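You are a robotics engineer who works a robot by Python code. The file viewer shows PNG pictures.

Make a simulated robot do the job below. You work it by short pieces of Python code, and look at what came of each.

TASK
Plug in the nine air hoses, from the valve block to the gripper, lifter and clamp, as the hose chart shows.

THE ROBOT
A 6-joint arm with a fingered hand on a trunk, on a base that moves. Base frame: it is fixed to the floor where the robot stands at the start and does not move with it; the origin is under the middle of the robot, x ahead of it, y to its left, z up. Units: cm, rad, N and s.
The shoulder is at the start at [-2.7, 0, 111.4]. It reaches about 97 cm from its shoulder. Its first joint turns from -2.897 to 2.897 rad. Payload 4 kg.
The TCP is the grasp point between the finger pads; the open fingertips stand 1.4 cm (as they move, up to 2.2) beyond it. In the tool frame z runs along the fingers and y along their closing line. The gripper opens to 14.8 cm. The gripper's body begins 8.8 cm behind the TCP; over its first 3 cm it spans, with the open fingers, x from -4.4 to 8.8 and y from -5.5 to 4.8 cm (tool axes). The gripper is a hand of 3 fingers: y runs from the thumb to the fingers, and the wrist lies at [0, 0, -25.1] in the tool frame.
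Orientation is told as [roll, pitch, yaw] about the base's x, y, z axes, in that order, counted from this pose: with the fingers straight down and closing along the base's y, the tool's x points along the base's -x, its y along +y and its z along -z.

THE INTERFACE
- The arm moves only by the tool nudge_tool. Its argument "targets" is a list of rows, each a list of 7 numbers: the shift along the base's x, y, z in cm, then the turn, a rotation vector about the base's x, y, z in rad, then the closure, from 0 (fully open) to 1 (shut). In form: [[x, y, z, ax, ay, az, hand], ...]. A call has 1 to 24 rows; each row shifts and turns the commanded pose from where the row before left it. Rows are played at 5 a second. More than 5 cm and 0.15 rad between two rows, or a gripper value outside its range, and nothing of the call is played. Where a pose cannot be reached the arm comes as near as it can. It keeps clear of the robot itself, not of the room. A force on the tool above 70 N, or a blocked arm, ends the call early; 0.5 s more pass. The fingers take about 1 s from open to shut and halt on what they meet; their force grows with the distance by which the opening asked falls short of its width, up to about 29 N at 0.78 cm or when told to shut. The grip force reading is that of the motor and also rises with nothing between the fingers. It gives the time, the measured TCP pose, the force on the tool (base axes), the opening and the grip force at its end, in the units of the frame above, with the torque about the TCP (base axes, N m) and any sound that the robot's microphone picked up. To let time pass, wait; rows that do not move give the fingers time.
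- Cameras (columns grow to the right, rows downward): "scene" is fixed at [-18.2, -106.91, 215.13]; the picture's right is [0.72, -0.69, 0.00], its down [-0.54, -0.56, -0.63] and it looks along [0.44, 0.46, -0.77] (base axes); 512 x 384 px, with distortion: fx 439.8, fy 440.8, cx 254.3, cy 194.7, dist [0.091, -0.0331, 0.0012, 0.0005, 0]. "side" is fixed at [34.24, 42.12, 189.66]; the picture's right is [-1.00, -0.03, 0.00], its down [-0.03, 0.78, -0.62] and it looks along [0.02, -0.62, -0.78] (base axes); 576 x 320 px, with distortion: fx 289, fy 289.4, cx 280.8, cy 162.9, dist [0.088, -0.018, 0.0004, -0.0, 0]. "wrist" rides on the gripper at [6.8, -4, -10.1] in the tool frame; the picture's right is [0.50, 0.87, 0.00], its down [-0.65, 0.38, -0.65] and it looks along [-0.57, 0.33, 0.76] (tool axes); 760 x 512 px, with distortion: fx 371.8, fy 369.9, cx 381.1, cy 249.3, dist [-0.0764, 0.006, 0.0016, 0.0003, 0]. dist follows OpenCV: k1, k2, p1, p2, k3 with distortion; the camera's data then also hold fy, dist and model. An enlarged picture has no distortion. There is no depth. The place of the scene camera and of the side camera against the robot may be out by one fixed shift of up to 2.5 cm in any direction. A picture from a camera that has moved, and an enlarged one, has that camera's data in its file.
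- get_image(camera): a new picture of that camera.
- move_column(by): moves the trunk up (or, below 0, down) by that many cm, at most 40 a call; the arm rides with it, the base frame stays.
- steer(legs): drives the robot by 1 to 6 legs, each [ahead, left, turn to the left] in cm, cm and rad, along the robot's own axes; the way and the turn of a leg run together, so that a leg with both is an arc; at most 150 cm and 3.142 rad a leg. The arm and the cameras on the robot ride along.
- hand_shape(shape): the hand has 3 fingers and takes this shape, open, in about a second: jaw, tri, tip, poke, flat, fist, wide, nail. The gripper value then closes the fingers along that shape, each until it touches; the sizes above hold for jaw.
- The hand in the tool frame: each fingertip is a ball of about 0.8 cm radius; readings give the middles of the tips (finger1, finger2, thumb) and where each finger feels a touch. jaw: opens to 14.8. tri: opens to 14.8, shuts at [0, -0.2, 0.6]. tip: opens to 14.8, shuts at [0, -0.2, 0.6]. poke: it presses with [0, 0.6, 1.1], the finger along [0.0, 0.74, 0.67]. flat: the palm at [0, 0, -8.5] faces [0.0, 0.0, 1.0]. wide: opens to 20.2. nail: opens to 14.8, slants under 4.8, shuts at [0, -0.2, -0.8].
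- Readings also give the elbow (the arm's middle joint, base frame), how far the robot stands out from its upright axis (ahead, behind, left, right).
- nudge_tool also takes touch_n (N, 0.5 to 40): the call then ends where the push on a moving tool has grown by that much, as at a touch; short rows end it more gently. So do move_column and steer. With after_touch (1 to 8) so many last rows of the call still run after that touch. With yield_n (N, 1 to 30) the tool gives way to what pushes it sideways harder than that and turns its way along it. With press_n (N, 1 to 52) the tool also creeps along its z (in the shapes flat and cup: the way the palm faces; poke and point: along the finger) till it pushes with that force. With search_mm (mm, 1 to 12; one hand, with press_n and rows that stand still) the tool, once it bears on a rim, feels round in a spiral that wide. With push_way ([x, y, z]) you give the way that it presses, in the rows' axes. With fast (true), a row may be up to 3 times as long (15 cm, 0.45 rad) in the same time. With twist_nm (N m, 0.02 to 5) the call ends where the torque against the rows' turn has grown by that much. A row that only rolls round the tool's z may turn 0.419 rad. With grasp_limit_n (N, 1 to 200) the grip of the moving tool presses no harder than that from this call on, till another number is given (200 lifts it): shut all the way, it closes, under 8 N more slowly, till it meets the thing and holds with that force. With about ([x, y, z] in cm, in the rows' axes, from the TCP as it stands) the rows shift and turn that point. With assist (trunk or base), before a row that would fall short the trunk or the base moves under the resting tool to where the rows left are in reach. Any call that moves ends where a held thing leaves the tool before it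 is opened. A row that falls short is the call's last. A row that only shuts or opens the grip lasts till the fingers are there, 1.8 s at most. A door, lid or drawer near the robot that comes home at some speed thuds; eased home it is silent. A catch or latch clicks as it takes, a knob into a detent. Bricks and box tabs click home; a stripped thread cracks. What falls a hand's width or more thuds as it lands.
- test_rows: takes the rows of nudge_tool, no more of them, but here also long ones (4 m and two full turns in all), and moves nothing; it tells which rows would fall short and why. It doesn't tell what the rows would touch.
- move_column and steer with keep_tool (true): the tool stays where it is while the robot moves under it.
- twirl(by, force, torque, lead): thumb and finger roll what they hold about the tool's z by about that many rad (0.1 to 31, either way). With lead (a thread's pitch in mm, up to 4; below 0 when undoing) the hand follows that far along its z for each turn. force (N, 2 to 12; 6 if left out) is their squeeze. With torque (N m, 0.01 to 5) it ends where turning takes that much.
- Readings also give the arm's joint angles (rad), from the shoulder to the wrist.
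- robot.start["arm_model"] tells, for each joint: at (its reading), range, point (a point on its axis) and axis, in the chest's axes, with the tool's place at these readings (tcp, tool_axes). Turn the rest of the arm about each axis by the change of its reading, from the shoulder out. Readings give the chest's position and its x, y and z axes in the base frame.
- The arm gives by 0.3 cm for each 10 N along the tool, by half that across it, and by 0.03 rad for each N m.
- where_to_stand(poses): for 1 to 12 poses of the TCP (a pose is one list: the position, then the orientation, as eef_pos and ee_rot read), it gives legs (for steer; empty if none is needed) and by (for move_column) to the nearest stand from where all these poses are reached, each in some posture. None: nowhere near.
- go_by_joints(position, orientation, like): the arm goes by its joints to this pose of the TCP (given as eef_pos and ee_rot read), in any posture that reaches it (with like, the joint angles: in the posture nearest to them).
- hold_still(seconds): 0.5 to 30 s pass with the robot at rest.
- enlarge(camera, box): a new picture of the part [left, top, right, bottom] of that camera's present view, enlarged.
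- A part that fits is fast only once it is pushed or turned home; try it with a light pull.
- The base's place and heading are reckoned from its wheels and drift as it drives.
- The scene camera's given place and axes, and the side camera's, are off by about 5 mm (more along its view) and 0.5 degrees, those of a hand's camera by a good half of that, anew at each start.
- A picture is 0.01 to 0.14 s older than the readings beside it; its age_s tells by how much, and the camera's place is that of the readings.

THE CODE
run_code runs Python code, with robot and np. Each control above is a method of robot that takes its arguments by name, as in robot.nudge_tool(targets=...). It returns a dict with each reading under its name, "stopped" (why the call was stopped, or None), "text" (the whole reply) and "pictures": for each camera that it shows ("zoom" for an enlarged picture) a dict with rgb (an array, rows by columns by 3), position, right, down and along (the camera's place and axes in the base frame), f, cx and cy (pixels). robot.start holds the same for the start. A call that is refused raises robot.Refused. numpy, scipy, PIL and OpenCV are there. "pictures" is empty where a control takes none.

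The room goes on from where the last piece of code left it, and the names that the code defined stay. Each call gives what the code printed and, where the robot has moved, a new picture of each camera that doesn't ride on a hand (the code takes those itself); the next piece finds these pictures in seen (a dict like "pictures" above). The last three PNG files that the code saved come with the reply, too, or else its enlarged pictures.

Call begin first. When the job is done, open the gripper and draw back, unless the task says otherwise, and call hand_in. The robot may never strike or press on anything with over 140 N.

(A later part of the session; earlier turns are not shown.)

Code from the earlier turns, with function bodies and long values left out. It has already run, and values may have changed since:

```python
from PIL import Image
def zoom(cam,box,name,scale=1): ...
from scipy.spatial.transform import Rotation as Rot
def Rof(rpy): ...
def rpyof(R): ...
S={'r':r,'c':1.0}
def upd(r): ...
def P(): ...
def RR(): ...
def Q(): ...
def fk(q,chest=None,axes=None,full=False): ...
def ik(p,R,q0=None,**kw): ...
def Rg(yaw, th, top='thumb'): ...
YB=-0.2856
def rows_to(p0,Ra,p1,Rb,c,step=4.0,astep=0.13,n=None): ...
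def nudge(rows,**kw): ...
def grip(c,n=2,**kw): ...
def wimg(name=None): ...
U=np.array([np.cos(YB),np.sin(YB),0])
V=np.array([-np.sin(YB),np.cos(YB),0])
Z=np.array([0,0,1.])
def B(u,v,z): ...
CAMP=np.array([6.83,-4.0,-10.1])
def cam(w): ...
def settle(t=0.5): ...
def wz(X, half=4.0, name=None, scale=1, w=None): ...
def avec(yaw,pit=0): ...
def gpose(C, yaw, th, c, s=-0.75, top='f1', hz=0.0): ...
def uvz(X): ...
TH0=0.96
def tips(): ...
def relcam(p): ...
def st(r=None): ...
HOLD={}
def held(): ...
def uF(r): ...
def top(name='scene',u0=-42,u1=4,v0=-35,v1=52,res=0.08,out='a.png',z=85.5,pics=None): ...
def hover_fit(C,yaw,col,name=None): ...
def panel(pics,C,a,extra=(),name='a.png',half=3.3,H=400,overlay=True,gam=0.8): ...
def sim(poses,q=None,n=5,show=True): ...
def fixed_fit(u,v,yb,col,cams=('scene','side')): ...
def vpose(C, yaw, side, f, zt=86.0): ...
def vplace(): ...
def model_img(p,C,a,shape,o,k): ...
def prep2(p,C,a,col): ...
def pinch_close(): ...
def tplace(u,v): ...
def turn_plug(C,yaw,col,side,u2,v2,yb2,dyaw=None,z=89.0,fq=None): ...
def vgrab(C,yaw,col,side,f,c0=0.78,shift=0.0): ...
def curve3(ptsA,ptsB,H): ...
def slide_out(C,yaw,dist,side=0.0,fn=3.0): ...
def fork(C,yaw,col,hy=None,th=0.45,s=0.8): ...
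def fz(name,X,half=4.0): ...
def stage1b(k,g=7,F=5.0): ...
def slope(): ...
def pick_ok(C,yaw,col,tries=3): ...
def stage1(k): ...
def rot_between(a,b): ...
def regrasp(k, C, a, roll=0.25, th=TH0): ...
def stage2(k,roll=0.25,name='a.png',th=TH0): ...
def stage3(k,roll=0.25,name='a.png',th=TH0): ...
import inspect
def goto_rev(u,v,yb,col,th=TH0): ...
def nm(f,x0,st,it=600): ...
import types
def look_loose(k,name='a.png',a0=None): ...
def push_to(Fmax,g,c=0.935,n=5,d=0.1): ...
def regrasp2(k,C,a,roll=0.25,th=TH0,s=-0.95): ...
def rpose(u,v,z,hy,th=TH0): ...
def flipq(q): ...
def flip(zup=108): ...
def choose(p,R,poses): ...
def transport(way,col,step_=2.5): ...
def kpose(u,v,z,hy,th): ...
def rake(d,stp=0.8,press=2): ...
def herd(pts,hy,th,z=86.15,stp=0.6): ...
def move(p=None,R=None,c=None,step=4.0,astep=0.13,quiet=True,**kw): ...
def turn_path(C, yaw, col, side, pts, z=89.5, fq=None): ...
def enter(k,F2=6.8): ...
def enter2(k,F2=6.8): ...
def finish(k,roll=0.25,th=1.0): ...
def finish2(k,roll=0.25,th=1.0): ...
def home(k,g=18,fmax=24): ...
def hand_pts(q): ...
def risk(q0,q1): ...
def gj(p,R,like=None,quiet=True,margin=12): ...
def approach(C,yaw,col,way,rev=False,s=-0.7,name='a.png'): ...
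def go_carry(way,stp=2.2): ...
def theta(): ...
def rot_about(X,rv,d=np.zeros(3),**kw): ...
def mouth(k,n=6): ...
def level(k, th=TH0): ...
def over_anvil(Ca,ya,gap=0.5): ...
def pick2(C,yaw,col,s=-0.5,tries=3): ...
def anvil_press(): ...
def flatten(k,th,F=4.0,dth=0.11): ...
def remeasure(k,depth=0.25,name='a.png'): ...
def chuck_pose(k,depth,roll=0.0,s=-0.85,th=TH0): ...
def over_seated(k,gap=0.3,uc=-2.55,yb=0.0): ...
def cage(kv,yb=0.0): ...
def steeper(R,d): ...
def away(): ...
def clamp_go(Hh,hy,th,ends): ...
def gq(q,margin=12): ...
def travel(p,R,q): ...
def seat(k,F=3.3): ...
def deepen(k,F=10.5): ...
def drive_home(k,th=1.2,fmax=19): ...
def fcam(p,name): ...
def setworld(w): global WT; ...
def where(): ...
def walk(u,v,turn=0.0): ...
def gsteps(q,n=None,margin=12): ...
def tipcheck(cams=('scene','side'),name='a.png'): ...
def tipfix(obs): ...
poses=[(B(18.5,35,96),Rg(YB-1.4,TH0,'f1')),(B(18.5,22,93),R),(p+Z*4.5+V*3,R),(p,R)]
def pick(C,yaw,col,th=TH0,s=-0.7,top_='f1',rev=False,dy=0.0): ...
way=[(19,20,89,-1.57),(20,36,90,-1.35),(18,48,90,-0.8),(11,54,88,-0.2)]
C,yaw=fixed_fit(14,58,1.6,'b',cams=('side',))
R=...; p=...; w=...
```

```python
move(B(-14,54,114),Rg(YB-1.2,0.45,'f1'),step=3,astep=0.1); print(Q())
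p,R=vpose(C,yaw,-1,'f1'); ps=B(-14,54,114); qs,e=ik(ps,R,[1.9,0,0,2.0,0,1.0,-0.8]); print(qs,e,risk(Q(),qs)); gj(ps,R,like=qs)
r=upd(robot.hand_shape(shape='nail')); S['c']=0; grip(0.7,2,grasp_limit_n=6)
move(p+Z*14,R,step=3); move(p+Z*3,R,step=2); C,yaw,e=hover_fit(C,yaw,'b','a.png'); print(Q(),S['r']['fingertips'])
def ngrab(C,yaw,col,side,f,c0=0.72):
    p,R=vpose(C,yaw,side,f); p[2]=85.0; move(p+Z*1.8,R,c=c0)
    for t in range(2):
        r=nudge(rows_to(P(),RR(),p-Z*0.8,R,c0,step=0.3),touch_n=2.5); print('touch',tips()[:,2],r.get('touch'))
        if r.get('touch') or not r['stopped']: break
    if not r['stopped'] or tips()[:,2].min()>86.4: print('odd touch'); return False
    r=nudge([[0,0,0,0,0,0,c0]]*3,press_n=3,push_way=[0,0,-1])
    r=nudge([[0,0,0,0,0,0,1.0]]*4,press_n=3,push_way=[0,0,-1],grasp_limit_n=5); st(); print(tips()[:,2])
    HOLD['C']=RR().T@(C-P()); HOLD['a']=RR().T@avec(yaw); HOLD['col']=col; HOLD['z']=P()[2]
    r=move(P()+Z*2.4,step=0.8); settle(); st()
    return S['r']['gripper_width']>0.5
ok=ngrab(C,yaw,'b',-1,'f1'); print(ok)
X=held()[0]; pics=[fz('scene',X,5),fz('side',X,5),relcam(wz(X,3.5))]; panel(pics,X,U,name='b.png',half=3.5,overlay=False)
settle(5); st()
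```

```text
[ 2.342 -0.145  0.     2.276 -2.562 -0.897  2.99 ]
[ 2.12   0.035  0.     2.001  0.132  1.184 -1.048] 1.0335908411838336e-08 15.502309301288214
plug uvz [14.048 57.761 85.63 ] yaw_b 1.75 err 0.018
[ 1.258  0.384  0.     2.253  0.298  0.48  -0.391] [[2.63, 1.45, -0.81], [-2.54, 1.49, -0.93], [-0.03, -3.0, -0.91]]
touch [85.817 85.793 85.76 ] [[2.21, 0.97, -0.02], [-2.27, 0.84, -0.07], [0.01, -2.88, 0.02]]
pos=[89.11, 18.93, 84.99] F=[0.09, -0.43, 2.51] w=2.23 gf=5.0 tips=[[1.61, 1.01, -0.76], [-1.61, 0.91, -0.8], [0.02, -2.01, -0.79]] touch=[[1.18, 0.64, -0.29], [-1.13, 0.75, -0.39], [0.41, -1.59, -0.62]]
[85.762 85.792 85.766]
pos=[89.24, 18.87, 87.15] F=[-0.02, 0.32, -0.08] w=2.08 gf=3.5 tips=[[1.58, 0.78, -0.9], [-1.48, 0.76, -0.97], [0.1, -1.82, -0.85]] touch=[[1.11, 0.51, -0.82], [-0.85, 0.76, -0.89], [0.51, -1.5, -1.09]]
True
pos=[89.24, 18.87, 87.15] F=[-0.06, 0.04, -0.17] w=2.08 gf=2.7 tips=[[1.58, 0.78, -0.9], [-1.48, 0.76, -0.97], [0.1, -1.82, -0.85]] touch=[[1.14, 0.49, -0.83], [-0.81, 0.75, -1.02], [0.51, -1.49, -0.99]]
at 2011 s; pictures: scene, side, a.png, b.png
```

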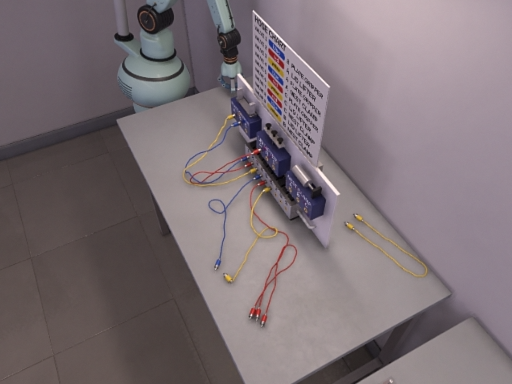

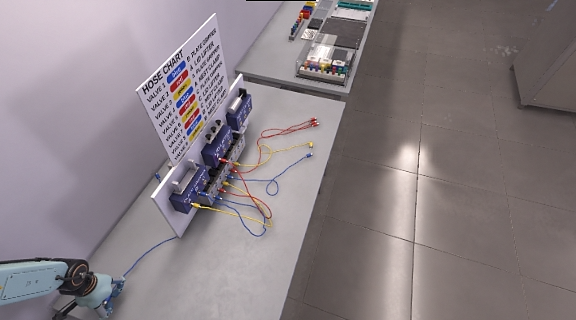

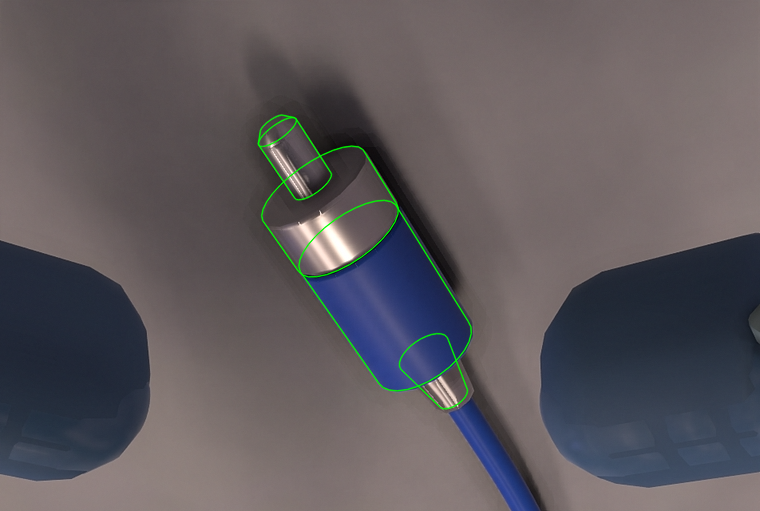

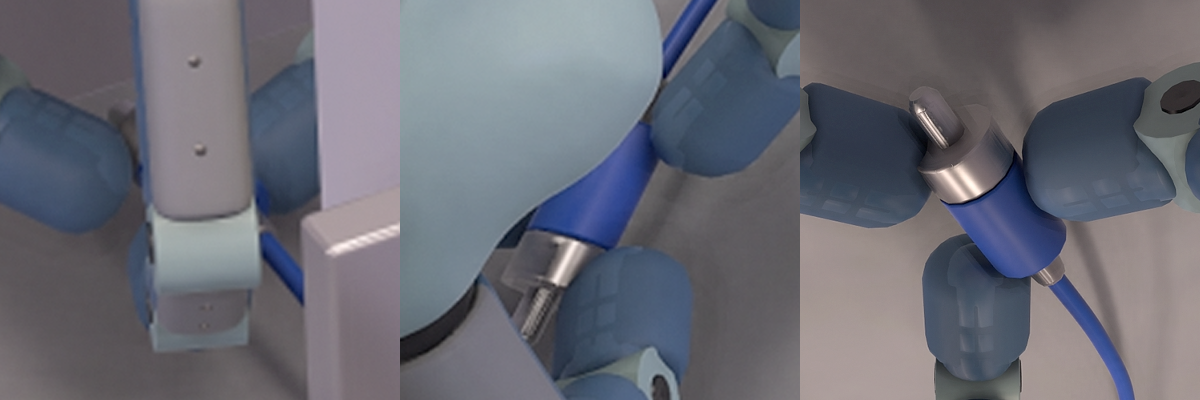

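```python
R0=RR().copy(); r=grip(1.0,2,grasp_limit_n=5); st()
def tilt(R,d,az): return Rot.from_rotvec(np.cross(-Z,avec(az))*d).as_matrix()@R
Rz=lambda a_:Rot.from_rotvec(Z*a_).as_matrix()
path=[(B(10,54,100),R0),(B(0,52,116),tilt(Rz(-0.3)@R0,0.1,YB-1.6)),(B(-14,52,130),tilt(Rz(-0.6)@R0,0.25,YB-1.8)),(B(-26,52,130),tilt(Rz(-0.8)@R0,0.25,YB-2.0)),(B(-29,48,108),Rz(-0.9)@R0),(B(-29,44,88),Rz(-0.9)@R0)]
q,w=sim(path)
if w<0.01:
    for i,ps in enumerate(path[:4]):
        r=move(*ps,step=3,astep=0.1); print(np.round(uF(r),1),r['finger_force'],r['gripper_width'])
        if r['stopped'] or np.linalg.norm(r['force'])>3 or r['gripper_width']<0.8: break
    st(); zoom('side',[40,130,240,320],'a.png'); zoom('scene',[90,0,290,150],'b.png')
```

```text
pos=[89.24, 18.87, 87.15] F=[-0.09, -0.31, -0.13] w=2.08 gf=3.7 tips=[[1.58, 0.78, -0.9], [-1.48, 0.76, -0.97], [0.1, -1.82, -0.85]] touch=[[1.11, 0.48, -0.88], [-0.76, 0.68, -0.89], [0.56, -1.45, -1.03]]
[ 1.437  0.199  0.     2.142  0.209  0.786 -0.46 ] 0.000
[ 1.752 -0.047  0.     1.978  0.149  1.135 -0.379] 0.000
[ 2.172 -0.106  0.     1.702  0.152  1.373 -0.45 ] 0.000
[ 2.426  0.03   0.     1.601  0.142  1.368 -0.507] 0.000
[ 2.368  0.39   0.     1.777  0.12   1.076 -0.406] 0.000
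[ 2.287  0.764  0.     1.825  0.187  0.65  -0.417] 0.000
[ 0.1 -0.5 -0.4] 3.5 2.03
SHORT [  5.18   52.927 108.2  ] [  0.  52. 116.] t: 2018.9 | eef_pos: [79.57, 16.81, 108.2] | ee_rot: [-0.056, 0.024, -0.226] | force: [0.3, -0.1, -0.5] | moment: [-0.02, -0.02, 0.01] | gripper_width: 2.09 | finger_force: 3.5 | shape: nail | fingertips: [[1.58, 0.7
[ 0.3 -0.  -0.5] 3.5 2.09
SHORT [ -0.718  52.68  115.42 ] [-14.  52. 130.] t: 2020.2 | eef_pos: [73.85, 18.27, 115.42] | ee_rot: [-0.124, 0.028, -0.367] | force: [0.1, -0.1, -0.6] | moment: [-0.01, 0.04, -0.02] | gripper_width: 2.07 | finger_force: 3.4 | shape: nail | fingertips: [[1.58, 0.
[ 0.1 -0.1 -0.6] 3.4 2.07
SHORT [ -3.059  52.373 116.56 ] [-26.  52. 130.] t: 2021.4 | eef_pos: [71.52, 18.65, 116.56] | ee_rot: [-0.145, 0.036, -0.42] | force: [0.3, 0.6, 0.2] | moment: [0.01, -0.04, 0.01] | gripper_width: 2.07 | finger_force: 3.2 | shape: nail | fingertips: [[1.58, 0.76, 
[0.1 0.7 0.2] 3.2 2.07
pos=[71.52, 18.65, 116.56] F=[0.3, 0.6, 0.2] w=2.07 gf=3.2 tips=[[1.58, 0.76, -0.81], [-1.34, 0.69, -0.89], [0.1, -1.82, -0.85]] touch=[[0.96, 0.5, -0.82], [-0.74, 0.71, -0.98], [0.44, -1.45, -1.0]]
at 2023 s; pictures: scene, side, a.png, b.png
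```

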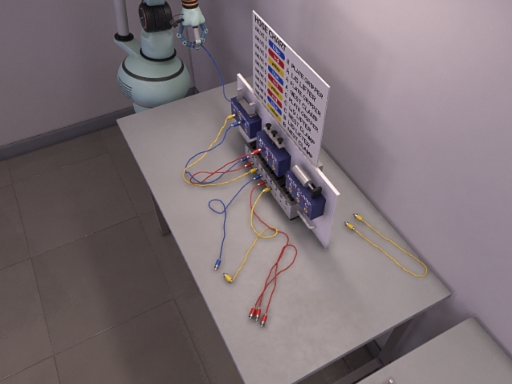

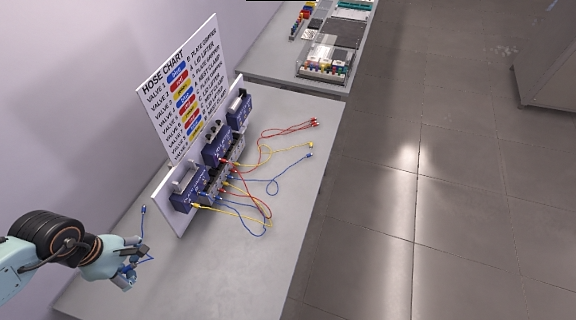

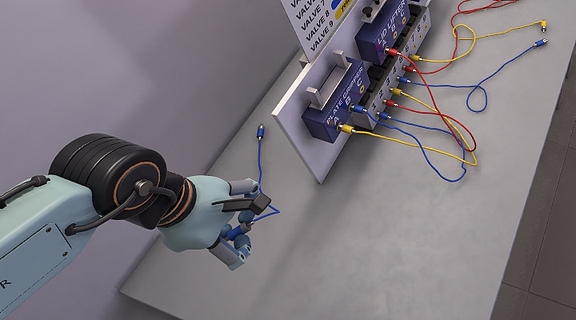

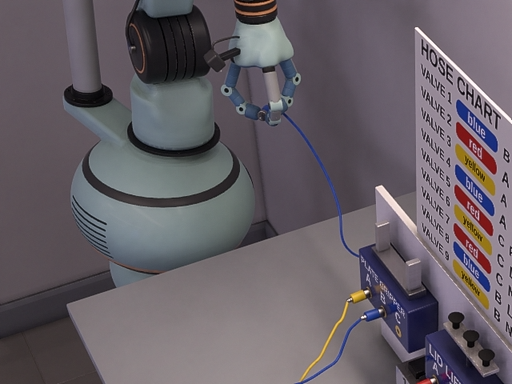

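```python
def testpath(poses):
    rows=[]; p0,Ra=P(),RR()
    for p1,Rb in poses: rows.append(list(p1-p0)+list(Rot.from_matrix(Rb@Ra.T).as_rotvec())+[S['c']]); p0,Ra=p1,Rb
    t=robot.test_rows(targets=[list(map(float,x)) for x in rows])['text']; return t
Rn=RR().copy(); print(Q())
for pth in ([(B(12,50,118),Rn),(B(16,52,128),Rn)],[(B(10,46,120),tilt(Rn,0.2,YB-1.2)),(B(14,48,134),tilt(Rn,0.35,YB-1.2))],[(B(-15,48,116),Rn),(B(-29,52,120),Rn)]):
    print(testpath(pth)[:600]); print('--')
```

```text
[ 1.799 -0.084  0.     2.007  0.091  1.115 -3.009]
every row is in reach
fingertips at the last pose, as now bent (base frame): [[88.4, 14.6, 129.1], [91.2, 13.3, 129.1], [88.9, 11.6, 129.5]]
--
every row is in reach
fingertips at the last pose, as now bent (base frame): [[85.4, 11.5, 134.5], [88.1, 10.3, 135.1], [85.8, 8.9, 136.0]]
--
would fall short: row 1, 2 (row 1: joint 6 at its end (1 is at the shoulder); short by 11.9 cm and 0.017 rad; another posture of the arm reaches the last pose; with assist the robot looks for a place from which the rows are in reach)
fingertips at the last pose, as now bent (base frame): [[45.3, 27.6, 121.1], [48.1, 26.3, 121.1], [45.8, 24.6, 121.5]]
--
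at 2023 s; pictures: scene, side
```

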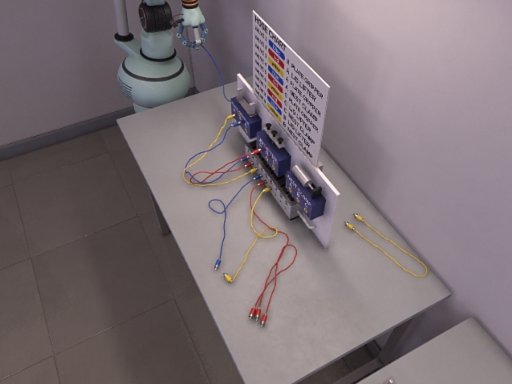

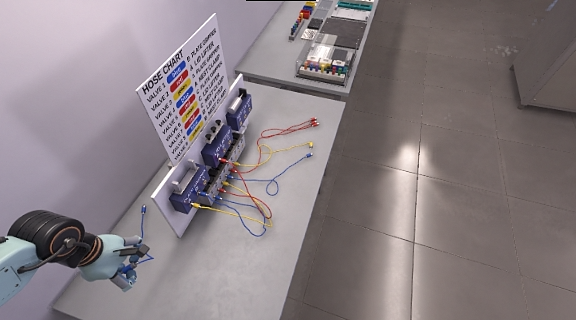

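```python
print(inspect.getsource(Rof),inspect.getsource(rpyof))
R0=np.diag([-1.,1,-1]); print(np.round(RR()-fk(Q())[1],2))
# names that my helpers read as globals
import builtins
used=set()
for f_ in [x for x in globals().values() if isinstance(x,types.FunctionType) and x.__code__.co_filename.startswith('code')]:
    def names(co):
        s_=set(co.co_names)
        for c_ in co.co_consts:
            if hasattr(c_,'co_names'): s_|=names(c_)
        return s_
    used|={n_ for n_ in names(f_.__code__) if n_ in globals() and not isinstance(globals()[n_],(types.FunctionType,types.ModuleType))}
print(sorted(used))
```

```text
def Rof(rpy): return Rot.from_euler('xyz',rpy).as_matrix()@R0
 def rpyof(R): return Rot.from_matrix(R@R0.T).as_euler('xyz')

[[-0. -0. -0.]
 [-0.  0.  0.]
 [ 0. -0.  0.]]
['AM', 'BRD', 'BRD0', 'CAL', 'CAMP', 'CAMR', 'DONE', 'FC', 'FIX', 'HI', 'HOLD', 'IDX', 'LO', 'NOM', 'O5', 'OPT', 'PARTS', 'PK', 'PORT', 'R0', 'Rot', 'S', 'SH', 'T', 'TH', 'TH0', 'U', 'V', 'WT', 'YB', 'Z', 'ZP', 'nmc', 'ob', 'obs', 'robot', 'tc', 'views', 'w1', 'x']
at 2023 s; pictures: none, as the robot has not moved
```

```python
Rn=RR().copy()
path=[(B(10,50,118),Rz(-1.2)@Rn),(B(15,52,129),Rz(-2.0)@Rn),(B(-8,52,128),Rz(-2.3)@Rn),(B(-28,51,122),Rz(-2.5)@Rn)]
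t=testpath(path); print(t[:300]); sim(path)
if t.startswith('every'):
    for i,ps in enumerate(path):
        r=move(*ps,step=3,astep=0.12); print(np.round(uF(r),1),r['finger_force'],r['gripper_width'])
        if r['stopped'] or np.linalg.norm(r['force'])>3 or r['gripper_width']<0.8: break
        if i==1: zoom('side',[40,130,240,320],'c.png')
    st(); zoom('side',[40,130,300,320],'a.png'); zoom('scene',[60,0,290,180],'b.png')
```

```text
every row is in reach
fingertips at the last pose, as now bent (base frame): [[48.8, 24.3, 123.1], [45.9, 23.8, 123.1], [46.7, 26.5, 123.5]]
[ 1.449  0.139  0.     1.657  0.004  1.384 -1.437] 0.000
[ 1.411  0.211  0.     1.233  0.092  1.814 -0.587] 0.000
[ 1.95   0.102  0.     1.499  0.05   1.718 -0.842] 0.000
[ 2.353  0.308  0.     1.481 -0.005  1.559 -1.047] 0.000
[ 0.  -0.1 -0.3] 5.5 2.08
[ 0.1 -0.1  0.8] 4.6 2.01
[-0.4  0.6 -1.3] 3.6 2.01
[ 0.6  0.6 -0.1] 4.3 2.02
pos=[47.2, 24.68, 122.45] F=[0.7, 0.4, -0.1] w=2.02 gf=4.3 tips=[[1.58, 0.71, -0.89], [-1.39, 0.6, -0.88], [0.07, -1.88, -1.01]] touch=[[1.05, 0.37, -0.79], [-0.77, 0.61, -0.81], [0.5, -1.48, -1.04]]
at 2033 s; pictures: scene, side, c.png, a.png, b.png
```

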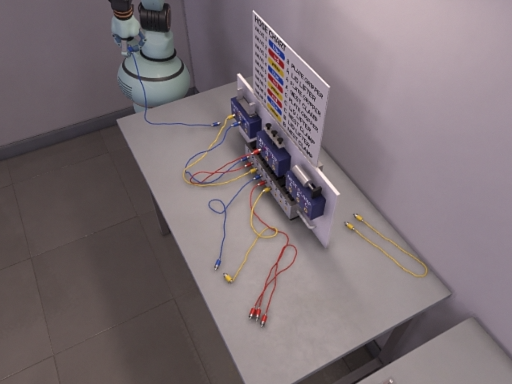

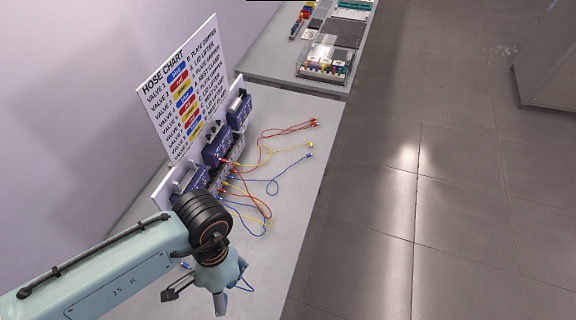

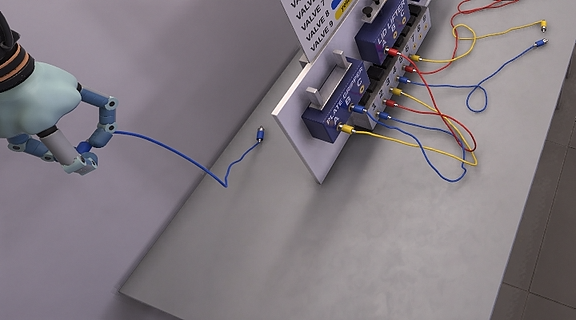

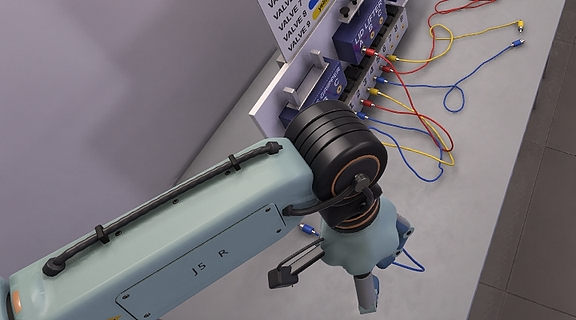

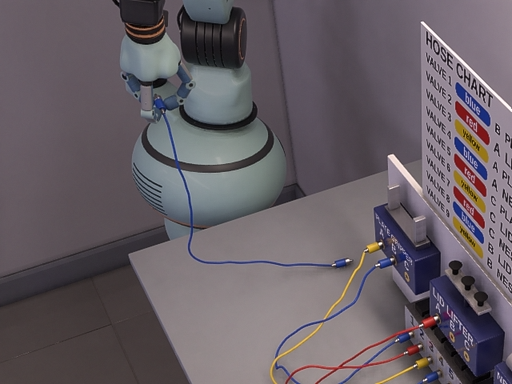

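```python
import inspect, types
g=globals()
names=[k for k,v in g.items() if isinstance(v,types.FunctionType)]
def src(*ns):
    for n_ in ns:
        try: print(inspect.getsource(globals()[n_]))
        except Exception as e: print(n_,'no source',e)
print([k for k in names][:60])
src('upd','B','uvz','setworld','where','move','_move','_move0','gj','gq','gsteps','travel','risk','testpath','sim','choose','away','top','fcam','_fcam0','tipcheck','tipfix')
```

```text
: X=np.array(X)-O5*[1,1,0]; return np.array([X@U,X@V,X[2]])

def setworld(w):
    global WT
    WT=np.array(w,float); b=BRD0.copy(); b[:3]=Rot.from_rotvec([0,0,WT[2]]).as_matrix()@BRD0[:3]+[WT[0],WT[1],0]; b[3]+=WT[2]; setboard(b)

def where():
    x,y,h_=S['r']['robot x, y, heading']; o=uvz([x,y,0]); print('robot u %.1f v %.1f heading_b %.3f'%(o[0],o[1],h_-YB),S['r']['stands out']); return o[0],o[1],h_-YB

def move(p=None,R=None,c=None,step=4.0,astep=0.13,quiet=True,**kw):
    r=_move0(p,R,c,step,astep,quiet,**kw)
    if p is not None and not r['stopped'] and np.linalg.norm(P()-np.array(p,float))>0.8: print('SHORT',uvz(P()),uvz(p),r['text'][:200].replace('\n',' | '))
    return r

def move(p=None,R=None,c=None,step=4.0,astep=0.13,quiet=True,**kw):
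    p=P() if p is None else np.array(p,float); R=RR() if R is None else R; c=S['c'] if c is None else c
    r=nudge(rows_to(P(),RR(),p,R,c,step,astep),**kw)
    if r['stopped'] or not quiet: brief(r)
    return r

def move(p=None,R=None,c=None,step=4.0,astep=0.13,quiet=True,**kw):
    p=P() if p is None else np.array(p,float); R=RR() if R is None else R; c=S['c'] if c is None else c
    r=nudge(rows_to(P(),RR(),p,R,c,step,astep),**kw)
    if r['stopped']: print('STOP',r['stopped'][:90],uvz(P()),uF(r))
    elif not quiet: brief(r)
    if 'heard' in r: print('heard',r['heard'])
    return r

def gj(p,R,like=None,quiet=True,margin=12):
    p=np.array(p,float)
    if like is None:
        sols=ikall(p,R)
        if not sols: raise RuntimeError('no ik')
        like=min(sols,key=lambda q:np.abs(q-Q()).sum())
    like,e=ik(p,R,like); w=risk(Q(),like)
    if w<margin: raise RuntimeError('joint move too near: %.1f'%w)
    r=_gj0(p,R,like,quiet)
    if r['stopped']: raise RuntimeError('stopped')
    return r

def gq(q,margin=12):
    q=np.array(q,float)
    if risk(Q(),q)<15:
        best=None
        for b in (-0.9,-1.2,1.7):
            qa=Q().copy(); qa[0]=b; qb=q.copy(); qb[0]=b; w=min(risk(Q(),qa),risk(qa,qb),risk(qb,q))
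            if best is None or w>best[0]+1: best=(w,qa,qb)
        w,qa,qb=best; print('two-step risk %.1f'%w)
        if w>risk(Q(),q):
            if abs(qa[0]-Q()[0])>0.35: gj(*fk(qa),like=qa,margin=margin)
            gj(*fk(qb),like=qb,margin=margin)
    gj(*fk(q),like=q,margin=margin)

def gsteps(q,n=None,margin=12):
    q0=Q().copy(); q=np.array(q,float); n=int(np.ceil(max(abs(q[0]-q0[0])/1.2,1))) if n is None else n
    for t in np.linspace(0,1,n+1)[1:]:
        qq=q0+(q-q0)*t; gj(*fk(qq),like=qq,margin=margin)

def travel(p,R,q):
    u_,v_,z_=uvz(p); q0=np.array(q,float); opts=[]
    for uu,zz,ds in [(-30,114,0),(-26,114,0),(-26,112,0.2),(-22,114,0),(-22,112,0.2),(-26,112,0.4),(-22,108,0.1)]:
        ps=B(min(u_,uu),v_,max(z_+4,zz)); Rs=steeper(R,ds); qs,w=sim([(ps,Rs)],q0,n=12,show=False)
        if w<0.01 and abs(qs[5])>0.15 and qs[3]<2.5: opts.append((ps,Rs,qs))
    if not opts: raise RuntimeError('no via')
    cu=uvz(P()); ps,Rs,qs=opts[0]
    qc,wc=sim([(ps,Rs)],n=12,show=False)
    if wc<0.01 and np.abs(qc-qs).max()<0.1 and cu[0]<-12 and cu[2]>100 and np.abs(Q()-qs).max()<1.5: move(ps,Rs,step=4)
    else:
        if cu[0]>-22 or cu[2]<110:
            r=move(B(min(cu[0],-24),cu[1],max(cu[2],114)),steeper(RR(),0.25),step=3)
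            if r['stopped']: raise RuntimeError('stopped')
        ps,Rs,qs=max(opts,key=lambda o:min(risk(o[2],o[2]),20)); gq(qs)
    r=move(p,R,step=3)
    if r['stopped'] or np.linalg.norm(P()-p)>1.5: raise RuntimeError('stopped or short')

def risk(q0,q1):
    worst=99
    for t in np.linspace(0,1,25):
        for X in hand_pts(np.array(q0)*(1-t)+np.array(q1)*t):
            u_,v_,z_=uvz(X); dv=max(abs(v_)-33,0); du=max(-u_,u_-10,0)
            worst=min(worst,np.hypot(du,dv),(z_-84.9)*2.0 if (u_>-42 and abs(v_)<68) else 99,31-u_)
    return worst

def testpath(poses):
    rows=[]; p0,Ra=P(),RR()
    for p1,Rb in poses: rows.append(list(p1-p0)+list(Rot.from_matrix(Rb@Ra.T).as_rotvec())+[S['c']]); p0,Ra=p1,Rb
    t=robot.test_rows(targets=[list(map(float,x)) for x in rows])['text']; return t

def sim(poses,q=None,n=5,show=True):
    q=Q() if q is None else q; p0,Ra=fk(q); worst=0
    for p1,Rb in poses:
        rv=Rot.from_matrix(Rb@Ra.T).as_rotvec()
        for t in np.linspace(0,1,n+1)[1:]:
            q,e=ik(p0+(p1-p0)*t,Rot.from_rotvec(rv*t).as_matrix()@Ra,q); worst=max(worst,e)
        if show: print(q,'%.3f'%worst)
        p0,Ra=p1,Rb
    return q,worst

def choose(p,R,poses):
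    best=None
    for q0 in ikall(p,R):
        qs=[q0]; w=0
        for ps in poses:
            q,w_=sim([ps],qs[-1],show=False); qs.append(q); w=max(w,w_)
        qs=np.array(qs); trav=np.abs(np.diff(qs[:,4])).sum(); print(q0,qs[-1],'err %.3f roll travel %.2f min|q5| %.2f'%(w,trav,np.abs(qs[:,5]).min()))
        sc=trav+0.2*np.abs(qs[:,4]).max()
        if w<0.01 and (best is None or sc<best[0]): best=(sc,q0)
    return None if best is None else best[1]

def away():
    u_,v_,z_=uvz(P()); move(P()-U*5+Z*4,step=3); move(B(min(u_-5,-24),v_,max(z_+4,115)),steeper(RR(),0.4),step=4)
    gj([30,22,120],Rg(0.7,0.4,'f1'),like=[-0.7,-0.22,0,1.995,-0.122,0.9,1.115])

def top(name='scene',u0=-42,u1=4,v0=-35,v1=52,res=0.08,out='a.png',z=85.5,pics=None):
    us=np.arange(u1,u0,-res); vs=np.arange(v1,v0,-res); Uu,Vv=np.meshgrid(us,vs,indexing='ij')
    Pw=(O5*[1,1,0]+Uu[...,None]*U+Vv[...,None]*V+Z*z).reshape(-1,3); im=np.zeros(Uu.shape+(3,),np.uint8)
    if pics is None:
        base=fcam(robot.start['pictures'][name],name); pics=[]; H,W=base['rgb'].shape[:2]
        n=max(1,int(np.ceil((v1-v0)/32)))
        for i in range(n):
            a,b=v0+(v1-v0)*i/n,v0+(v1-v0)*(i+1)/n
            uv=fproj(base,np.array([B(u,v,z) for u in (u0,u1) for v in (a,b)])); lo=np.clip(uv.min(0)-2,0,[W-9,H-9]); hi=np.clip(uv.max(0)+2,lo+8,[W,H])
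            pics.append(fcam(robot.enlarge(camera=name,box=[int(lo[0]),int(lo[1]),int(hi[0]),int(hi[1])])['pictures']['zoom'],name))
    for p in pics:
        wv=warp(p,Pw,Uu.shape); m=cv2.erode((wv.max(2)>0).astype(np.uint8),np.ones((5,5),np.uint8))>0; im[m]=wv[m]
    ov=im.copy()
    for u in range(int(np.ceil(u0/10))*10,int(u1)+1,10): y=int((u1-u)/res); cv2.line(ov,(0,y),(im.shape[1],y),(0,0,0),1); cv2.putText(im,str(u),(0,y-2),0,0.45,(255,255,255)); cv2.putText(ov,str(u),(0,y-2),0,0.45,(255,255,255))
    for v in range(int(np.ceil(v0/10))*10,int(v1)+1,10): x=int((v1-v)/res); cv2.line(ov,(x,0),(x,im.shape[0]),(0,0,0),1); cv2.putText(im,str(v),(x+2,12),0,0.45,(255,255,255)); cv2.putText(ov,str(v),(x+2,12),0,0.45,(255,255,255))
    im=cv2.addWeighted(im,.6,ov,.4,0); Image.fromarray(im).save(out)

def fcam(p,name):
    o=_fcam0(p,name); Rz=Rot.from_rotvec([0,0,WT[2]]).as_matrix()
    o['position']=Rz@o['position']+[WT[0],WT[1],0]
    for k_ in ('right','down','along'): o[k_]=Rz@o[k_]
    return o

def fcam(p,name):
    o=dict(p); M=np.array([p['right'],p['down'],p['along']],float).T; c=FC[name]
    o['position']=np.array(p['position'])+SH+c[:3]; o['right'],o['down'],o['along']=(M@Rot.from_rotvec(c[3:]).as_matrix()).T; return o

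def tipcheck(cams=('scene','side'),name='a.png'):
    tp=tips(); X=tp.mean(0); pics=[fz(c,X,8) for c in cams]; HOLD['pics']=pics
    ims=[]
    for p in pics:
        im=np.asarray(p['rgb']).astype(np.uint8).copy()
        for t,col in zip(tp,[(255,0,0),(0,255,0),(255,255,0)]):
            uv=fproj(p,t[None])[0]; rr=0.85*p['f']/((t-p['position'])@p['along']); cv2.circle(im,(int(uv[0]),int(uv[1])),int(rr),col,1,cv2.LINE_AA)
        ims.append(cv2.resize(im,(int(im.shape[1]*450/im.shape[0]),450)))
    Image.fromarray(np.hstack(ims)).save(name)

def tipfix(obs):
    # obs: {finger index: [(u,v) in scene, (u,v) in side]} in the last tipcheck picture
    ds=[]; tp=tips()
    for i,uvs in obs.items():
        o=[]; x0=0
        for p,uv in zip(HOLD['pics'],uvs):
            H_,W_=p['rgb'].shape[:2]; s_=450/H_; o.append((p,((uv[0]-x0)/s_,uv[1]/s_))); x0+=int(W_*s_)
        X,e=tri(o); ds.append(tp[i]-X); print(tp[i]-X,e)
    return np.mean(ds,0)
at 2033 s; pictures: none, as the robot has not moved
```

```python
print(names[:50]); st(); print(Q(), uvz(P())); where()
a=robot.get_image(camera='scene')['pictures']['scene']['rgb']; b=robot.get_image(camera='side')['pictures']['side']['rgb']
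Image.fromarray(np.asarray(a).astype(np.uint8)).resize((1024,768),Image.LANCZOS).save('a.png')
Image.fromarray(np.asarray(b).astype(np.uint8)).resize((1152,640),Image.LANCZOS).save('b.png')
top('side',-42,32,-66,66,0.11,'c.png')
```

```text
['save', 'zoom', 'ray', 'proj', 'tri', 'onz', 'h', 'ortho', 'Rof', 'rpyof', 'upd', 'P', 'RR', 'Q', 'fk', 'least_squares', 'ik', 'ikall', 'Rg', 'top', 'brief', 'rows_to', 'nudge', 'move', 'grip', 'wimg', 'pt', 'rings', 'B', 'gj', 'rollz', 'corr', 'ports', 'res', 'f', 'camfrom', 'res2', 'camavg', 'res3', 'setboard', 'toolcam', 'fpt', 'nm', 'cam', 'settle', 'wz', 'minimize', 'fproj', 'circ', 'hulls']
pos=[47.2, 24.68, 122.45] F=[0.7, 0.4, -0.1] w=2.02 gf=4.3 tips=[[1.58, 0.71, -0.89], [-1.39, 0.6, -0.88], [0.07, -1.88, -1.01]] touch=[[1.05, 0.37, -0.79], [-0.77, 0.61, -0.81], [0.5, -1.48, -1.04]]
[ 2.353  0.309  0.     1.468 -0.01   1.571 -1.051] [-28.086  51.152 122.45 ]
robot u -4.4 v 89.8 heading_b 0.262 [26.0, 38.6, 36.0, 41.2]
at 2033 s; pictures: a.png, b.png, c.png
```

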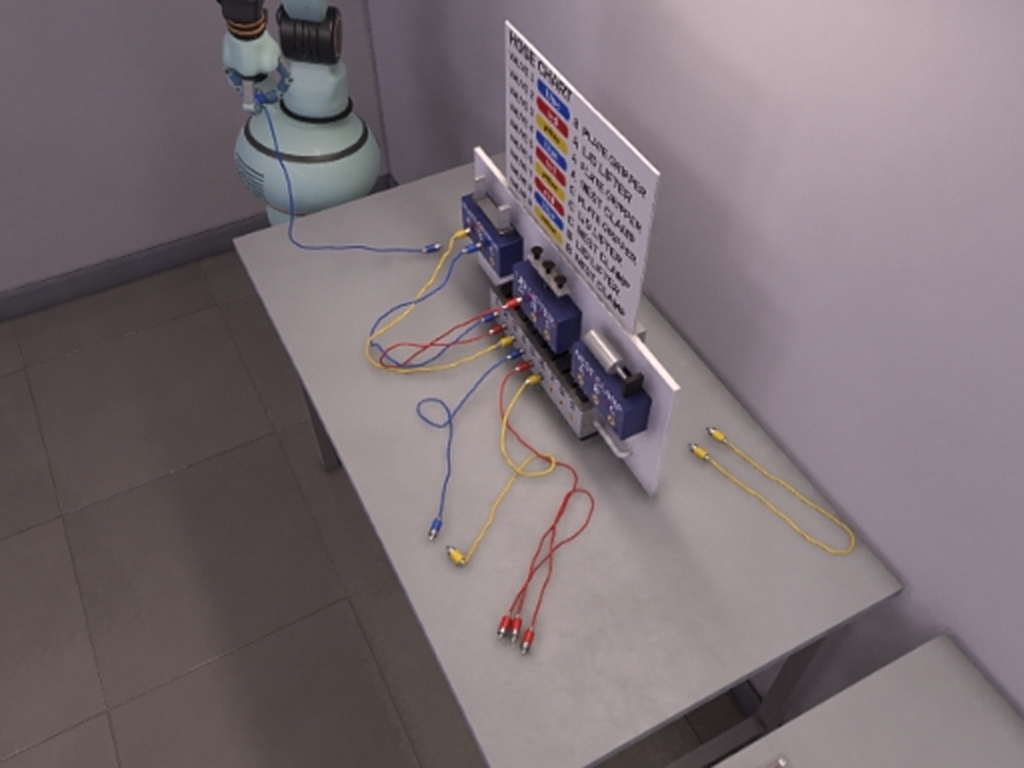

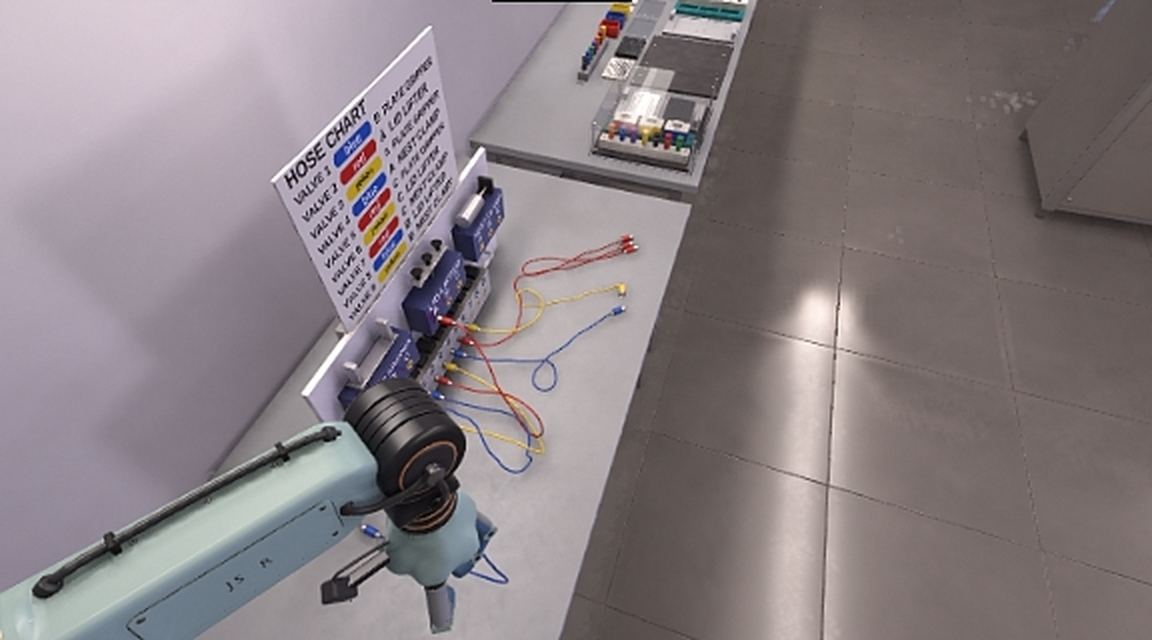

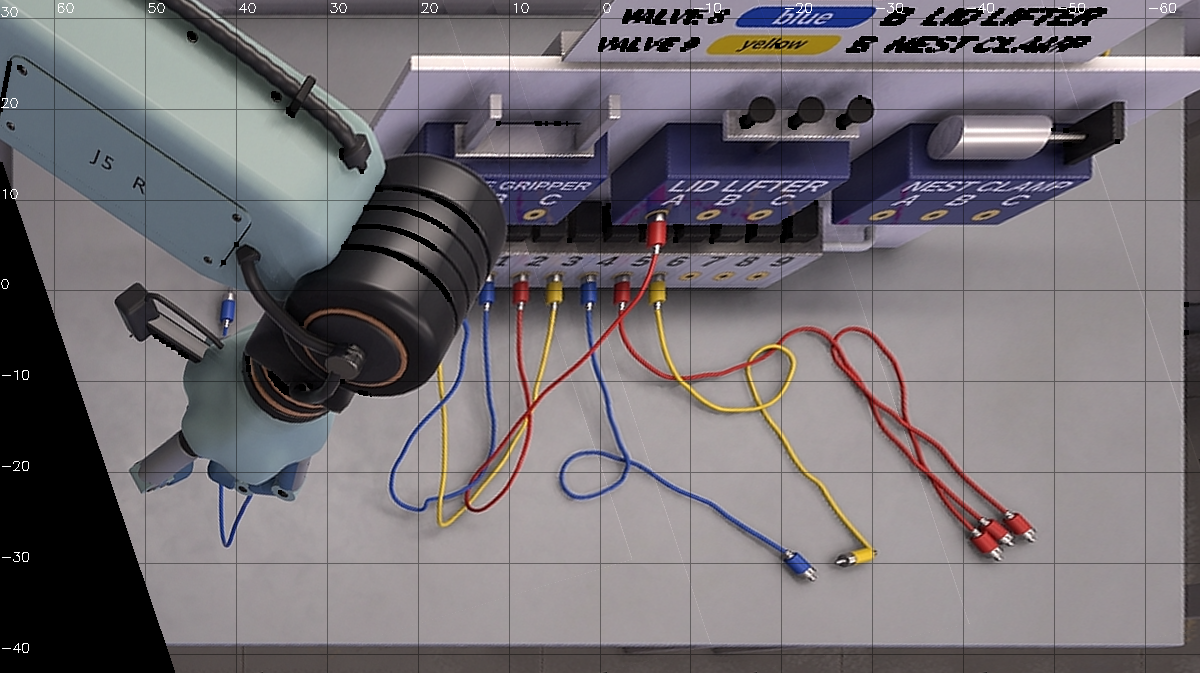

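```python
def walk(u,v,turn=0.0,**kw):
    x_,y_,h_=S['r']['robot x, y, heading']; d=B(u,v,0)[:2]-[x_,y_]; c_,s_=np.cos(h_),np.sin(h_)
    r=upd(robot.steer(legs=[[float(d[0]*c_+d[1]*s_),float(-d[0]*s_+d[1]*c_),float(turn)]],**kw)); print(r['stopped'],r.get('heard')); where(); return r
r=walk(-35,92,keep_tool=True); st(); print(Q(),uvz(P()))
if not r['stopped'] and r['gripper_width']>1.5:
    r=walk(-67,91,keep_tool=True); st(); print(Q(),uvz(P()))
print(r['text'][:600])
```

```text
None None
robot u -35.4 v 92.1 heading_b 0.266 [26.0, 28.5, 36.0, 50.2]
pos=[46.96, 24.62, 122.56] F=[-0.3, -0.3, -1.1] w=1.99 gf=5.1 tips=[[1.6, 0.73, -0.8], [-1.41, 0.73, -0.91], [0.07, -1.88, -1.01]] touch=[[1.06, 0.44, -0.73], [-0.82, 0.64, -0.76], [0.54, -1.5, -1.0]]
[ 1.707  0.192  0.     1.508  0.119  1.611 -0.41 ] [-28.299  51.025 122.56 ]
None None
robot u -67.4 v 90.9 heading_b 0.257 [35.1, 28.5, 36.0, 58.2]
pos=[45.91, 24.57, 122.37] F=[-0.2, -0.4, -0.1] w=1.99 gf=4.5 tips=[[1.6, 0.73, -0.8], [-1.41, 0.73, -0.91], [0.07, -1.88, -1.01]] touch=[[1.08, 0.42, -0.8], [-0.75, 0.61, -0.82], [0.49, -1.5, -1.03]]
[1.136 0.627 0.    0.71  0.199 1.876 0.218] [-29.29   50.675 122.37 ]
t: 2047.4
eef_pos: [45.91, 24.57, 122.37]
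ee_rot: [-0.146, 0.039, -2.92]
force: [-0.2, -0.4, -0.1]
moment: [-0.03, 0.0, 0.04]
gripper_width: 1.99
finger_force: 4.5
shape: nail
fingertips: [[1.6, 0.73, -0.8], [-1.41, 0.73, -0.91], [0.07, -1.88, -1.01]]
touch: [[1.08, 0.42, -0.8], [-0.75, 0.61, -0.82], [0.49, -1.5, -1.03]]
joint angles: [1.136, 0.627, 0.0, 0.71, 0.199, 1.876, 0.218]
elbow: [31.78, 51.01, 137.65]
trunk travel left (down, up): [-26.4, 5.3]
robot x, y, heading: [20.96, 74.05, -0.035]
stands out: [35.1, 28.5, 36.0, 58.2]
chest position: [14.97, 74.22, 111.75]
chest axes: [[0.9892, -
at 2047 s; pictures: scene, side
```

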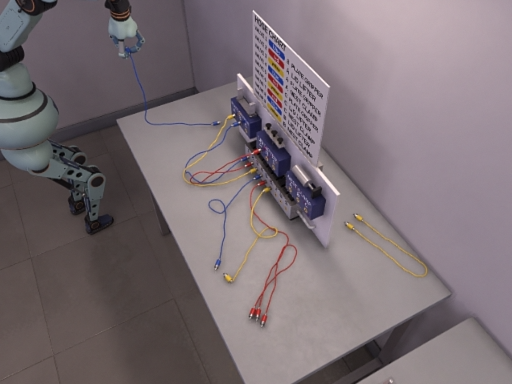

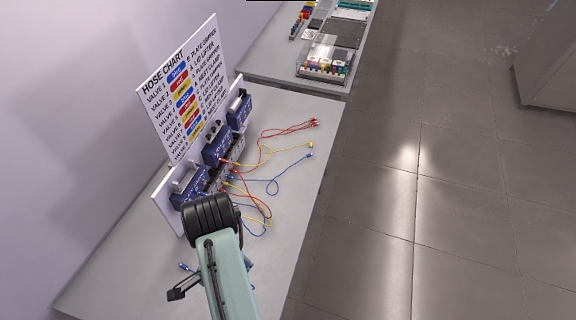

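```python
r=walk(-67.5,58,keep_tool=True); st(); print(Q(),uvz(P()))
if not r['stopped'] and r['gripper_width']>1.5:
    r=walk(-67,28,keep_tool=True); st(); print(Q(),uvz(P()))
tipcheck()
```

```text
None None
robot u -68.1 v 57.6 heading_b 0.250 [43.5, 28.5, 36.0, 26.5]
pos=[45.65, 24.06, 122.44] F=[0.2, -0.3, -0.3] w=1.99 gf=5.0 tips=[[1.6, 0.73, -0.8], [-1.41, 0.73, -0.91], [0.07, -1.88, -1.01]] touch=[[1.1, 0.31, -0.83], [-0.82, 0.66, -0.82], [0.53, -1.49, -0.97]]
[0.564 0.005 0.    1.571 0.202 1.527 0.733] [-29.392  50.112 122.44 ]
None None
robot u -66.7 v 28.1 heading_b 0.253 [49.9, 28.5, 36.0, 26.0]
pos=[45.47, 24.53, 122.43] F=[-0.6, -0.2, -0.3] w=1.99 gf=4.7 tips=[[1.6, 0.73, -0.8], [-1.41, 0.73, -0.91], [0.07, -1.88, -1.01]] touch=[[1.05, 0.35, -0.79], [-0.75, 0.61, -0.79], [0.5, -1.47, -0.97]]
[-0.211  0.04   0.     1.506  0.119  1.426  1.506] [-29.7   50.51 122.43]
at 2061 s; pictures: scene, side, a.png
```

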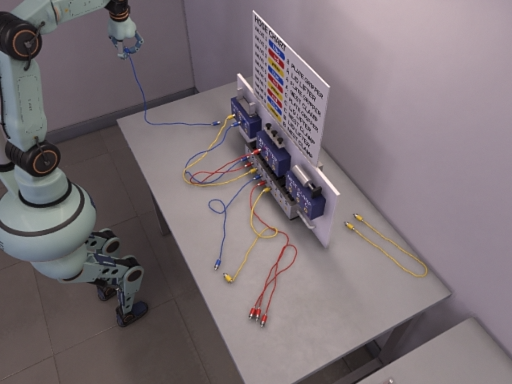

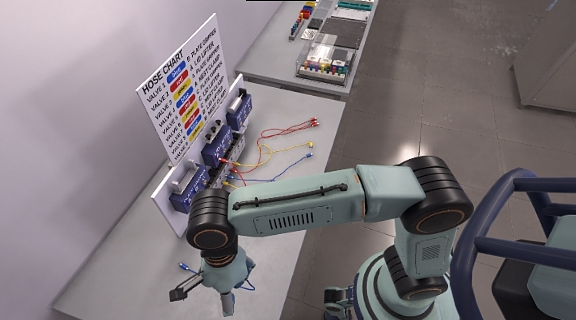

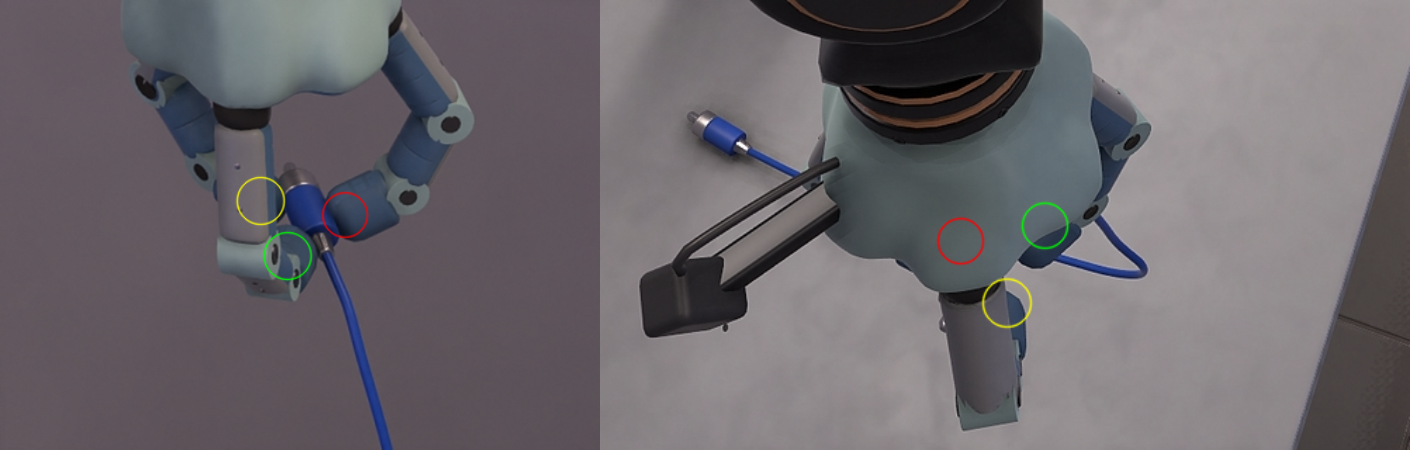

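```python
C_,a_=held(); print('held yaw_b',np.arctan2(a_@V,a_@U), RR()[:,2])
Rv=steeper(RR(),0.3)
print(testpath([(B(-36,53,130),Rv),(B(-36,45,132),Rv)])[:300])
r=move(B(-36,53,130),Rv,step=1.5); r=move(B(-36,45,132),Rv,step=1.5); settle(); st(); print(Q())
def ov(name='a.png',box=(60,0,400,340),s=3):
    p=robot.enlarge(camera='scene',box=list(box))['pictures']['zoom']; im=Image.fromarray(np.asarray(p['rgb']).astype(np.uint8)); im.resize((int(im.width*2),int(im.height*2)),Image.LANCZOS).save(name)
ov()
```

```text
held yaw_b 1.5550226314177245 [ 0.003  0.15  -0.989]
every row is in reach
fingertips at the last pose, as now bent (base frame): [[39.6, 20.7, 132.8], [36.6, 20.0, 132.9], [37.5, 22.8, 133.0]]
pos=[37.76, 20.92, 132.18] F=[0.08, 0.26, -0.34] w=1.99 gf=4.6 tips=[[1.6, 0.73, -0.8], [-1.41, 0.73, -0.91], [0.07, -1.88, -1.01]] touch=[[1.07, 0.38, -0.8], [-0.75, 0.54, -0.73], [0.41, -1.53, -1.02]]
[-0.274 -0.133  0.     1.428 -0.045  1.709  1.578]
at 2067 s; pictures: scene, side, a.png
```

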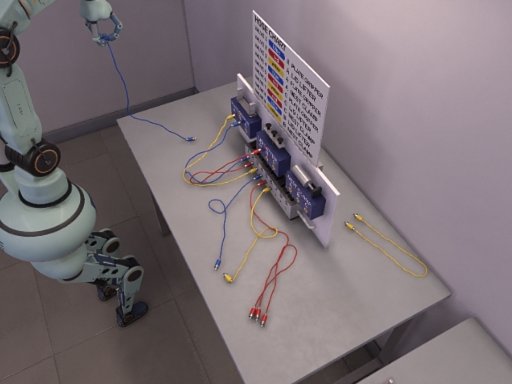

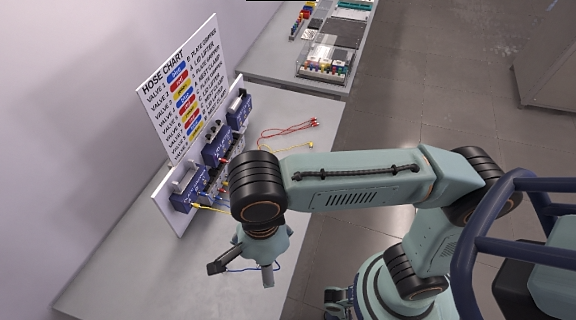

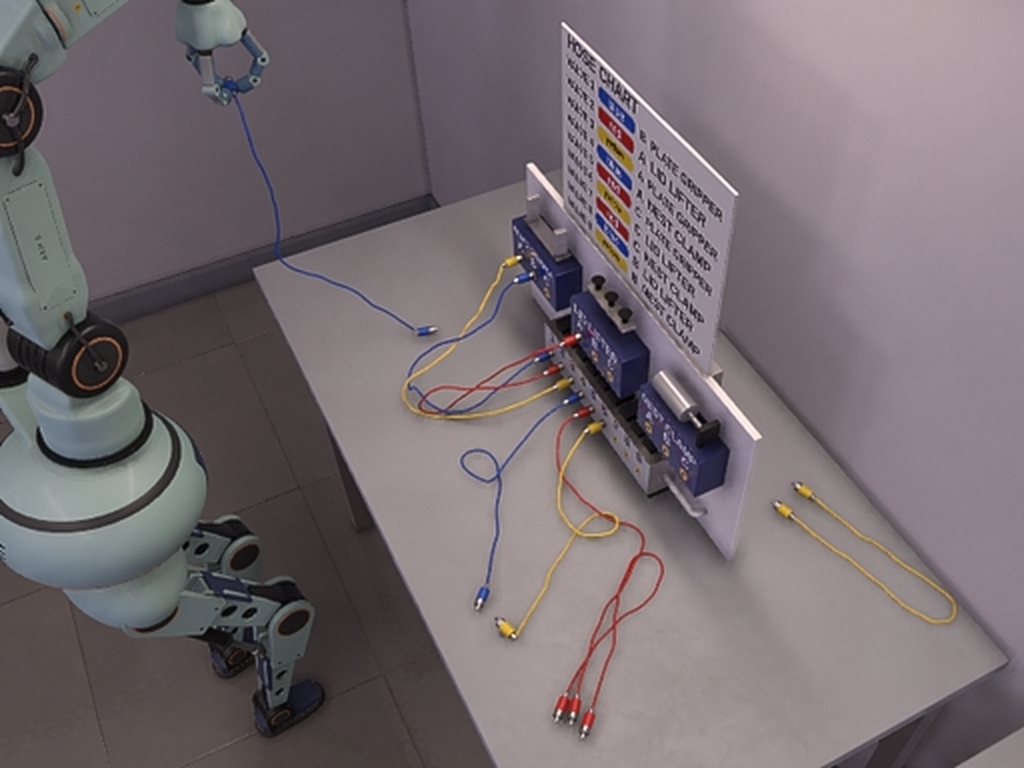

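```python
way=[(B(-36,48,141),Rv),(B(-35,36,142),Rv),(B(-34,24,142),Rv)]
print(testpath(way)[:300]); sim(way)
for w_ in way[:2]:
    r=move(*w_,step=1.2)
settle(); st(); print(Q()); ov()
```

```text
would fall short: row 3 (row 3: joint 5 at its end (1 is at the shoulder); short by 2.0 cm and 0.0 rad; the last pose is in reach with the trunk moved by 5.0 cm; with assist the robot looks for a place from which the rows are in reach)
fingertips at the last pose, as now bent (base frame): [[35.5, 0
[-0.364  0.02   0.     0.97  -0.057  2.007  1.65 ] 0.011
[ 0.022 -0.088  0.     1.066  0.003  2.007  1.294] 0.016
[ 0.457 -0.074  0.     1.063  0.07   2.007  0.891] 0.018
SHORT [-35.107  38.132 141.57 ] [-35.  36. 142.] t: 2077.5 | eef_pos: [36.73, 14.23, 141.57] | ee_rot: [0.002, -0.001, -2.919] | force: [0.6, 0.1, -0.3] | moment: [-0.04, 0.05, -0.02] | gripper_width: 1.98 | finger_force: 4.7 | shape: nail | fingertips: [[1.49, 0.6
pos=[36.75, 14.27, 141.57] F=[-0.12, 0.14, -0.24] w=1.99 gf=5.0 tips=[[1.49, 0.64, -0.84], [-1.28, 0.68, -0.94], [0.07, -1.88, -1.01]] touch=[[0.97, 0.43, -0.86], [-0.76, 0.53, -0.86], [0.5, -1.51, -1.1]]
[-0.063 -0.07   0.     1.052 -0.017  2.016  1.368]
at 2080 s; pictures: scene, side, a.png
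```

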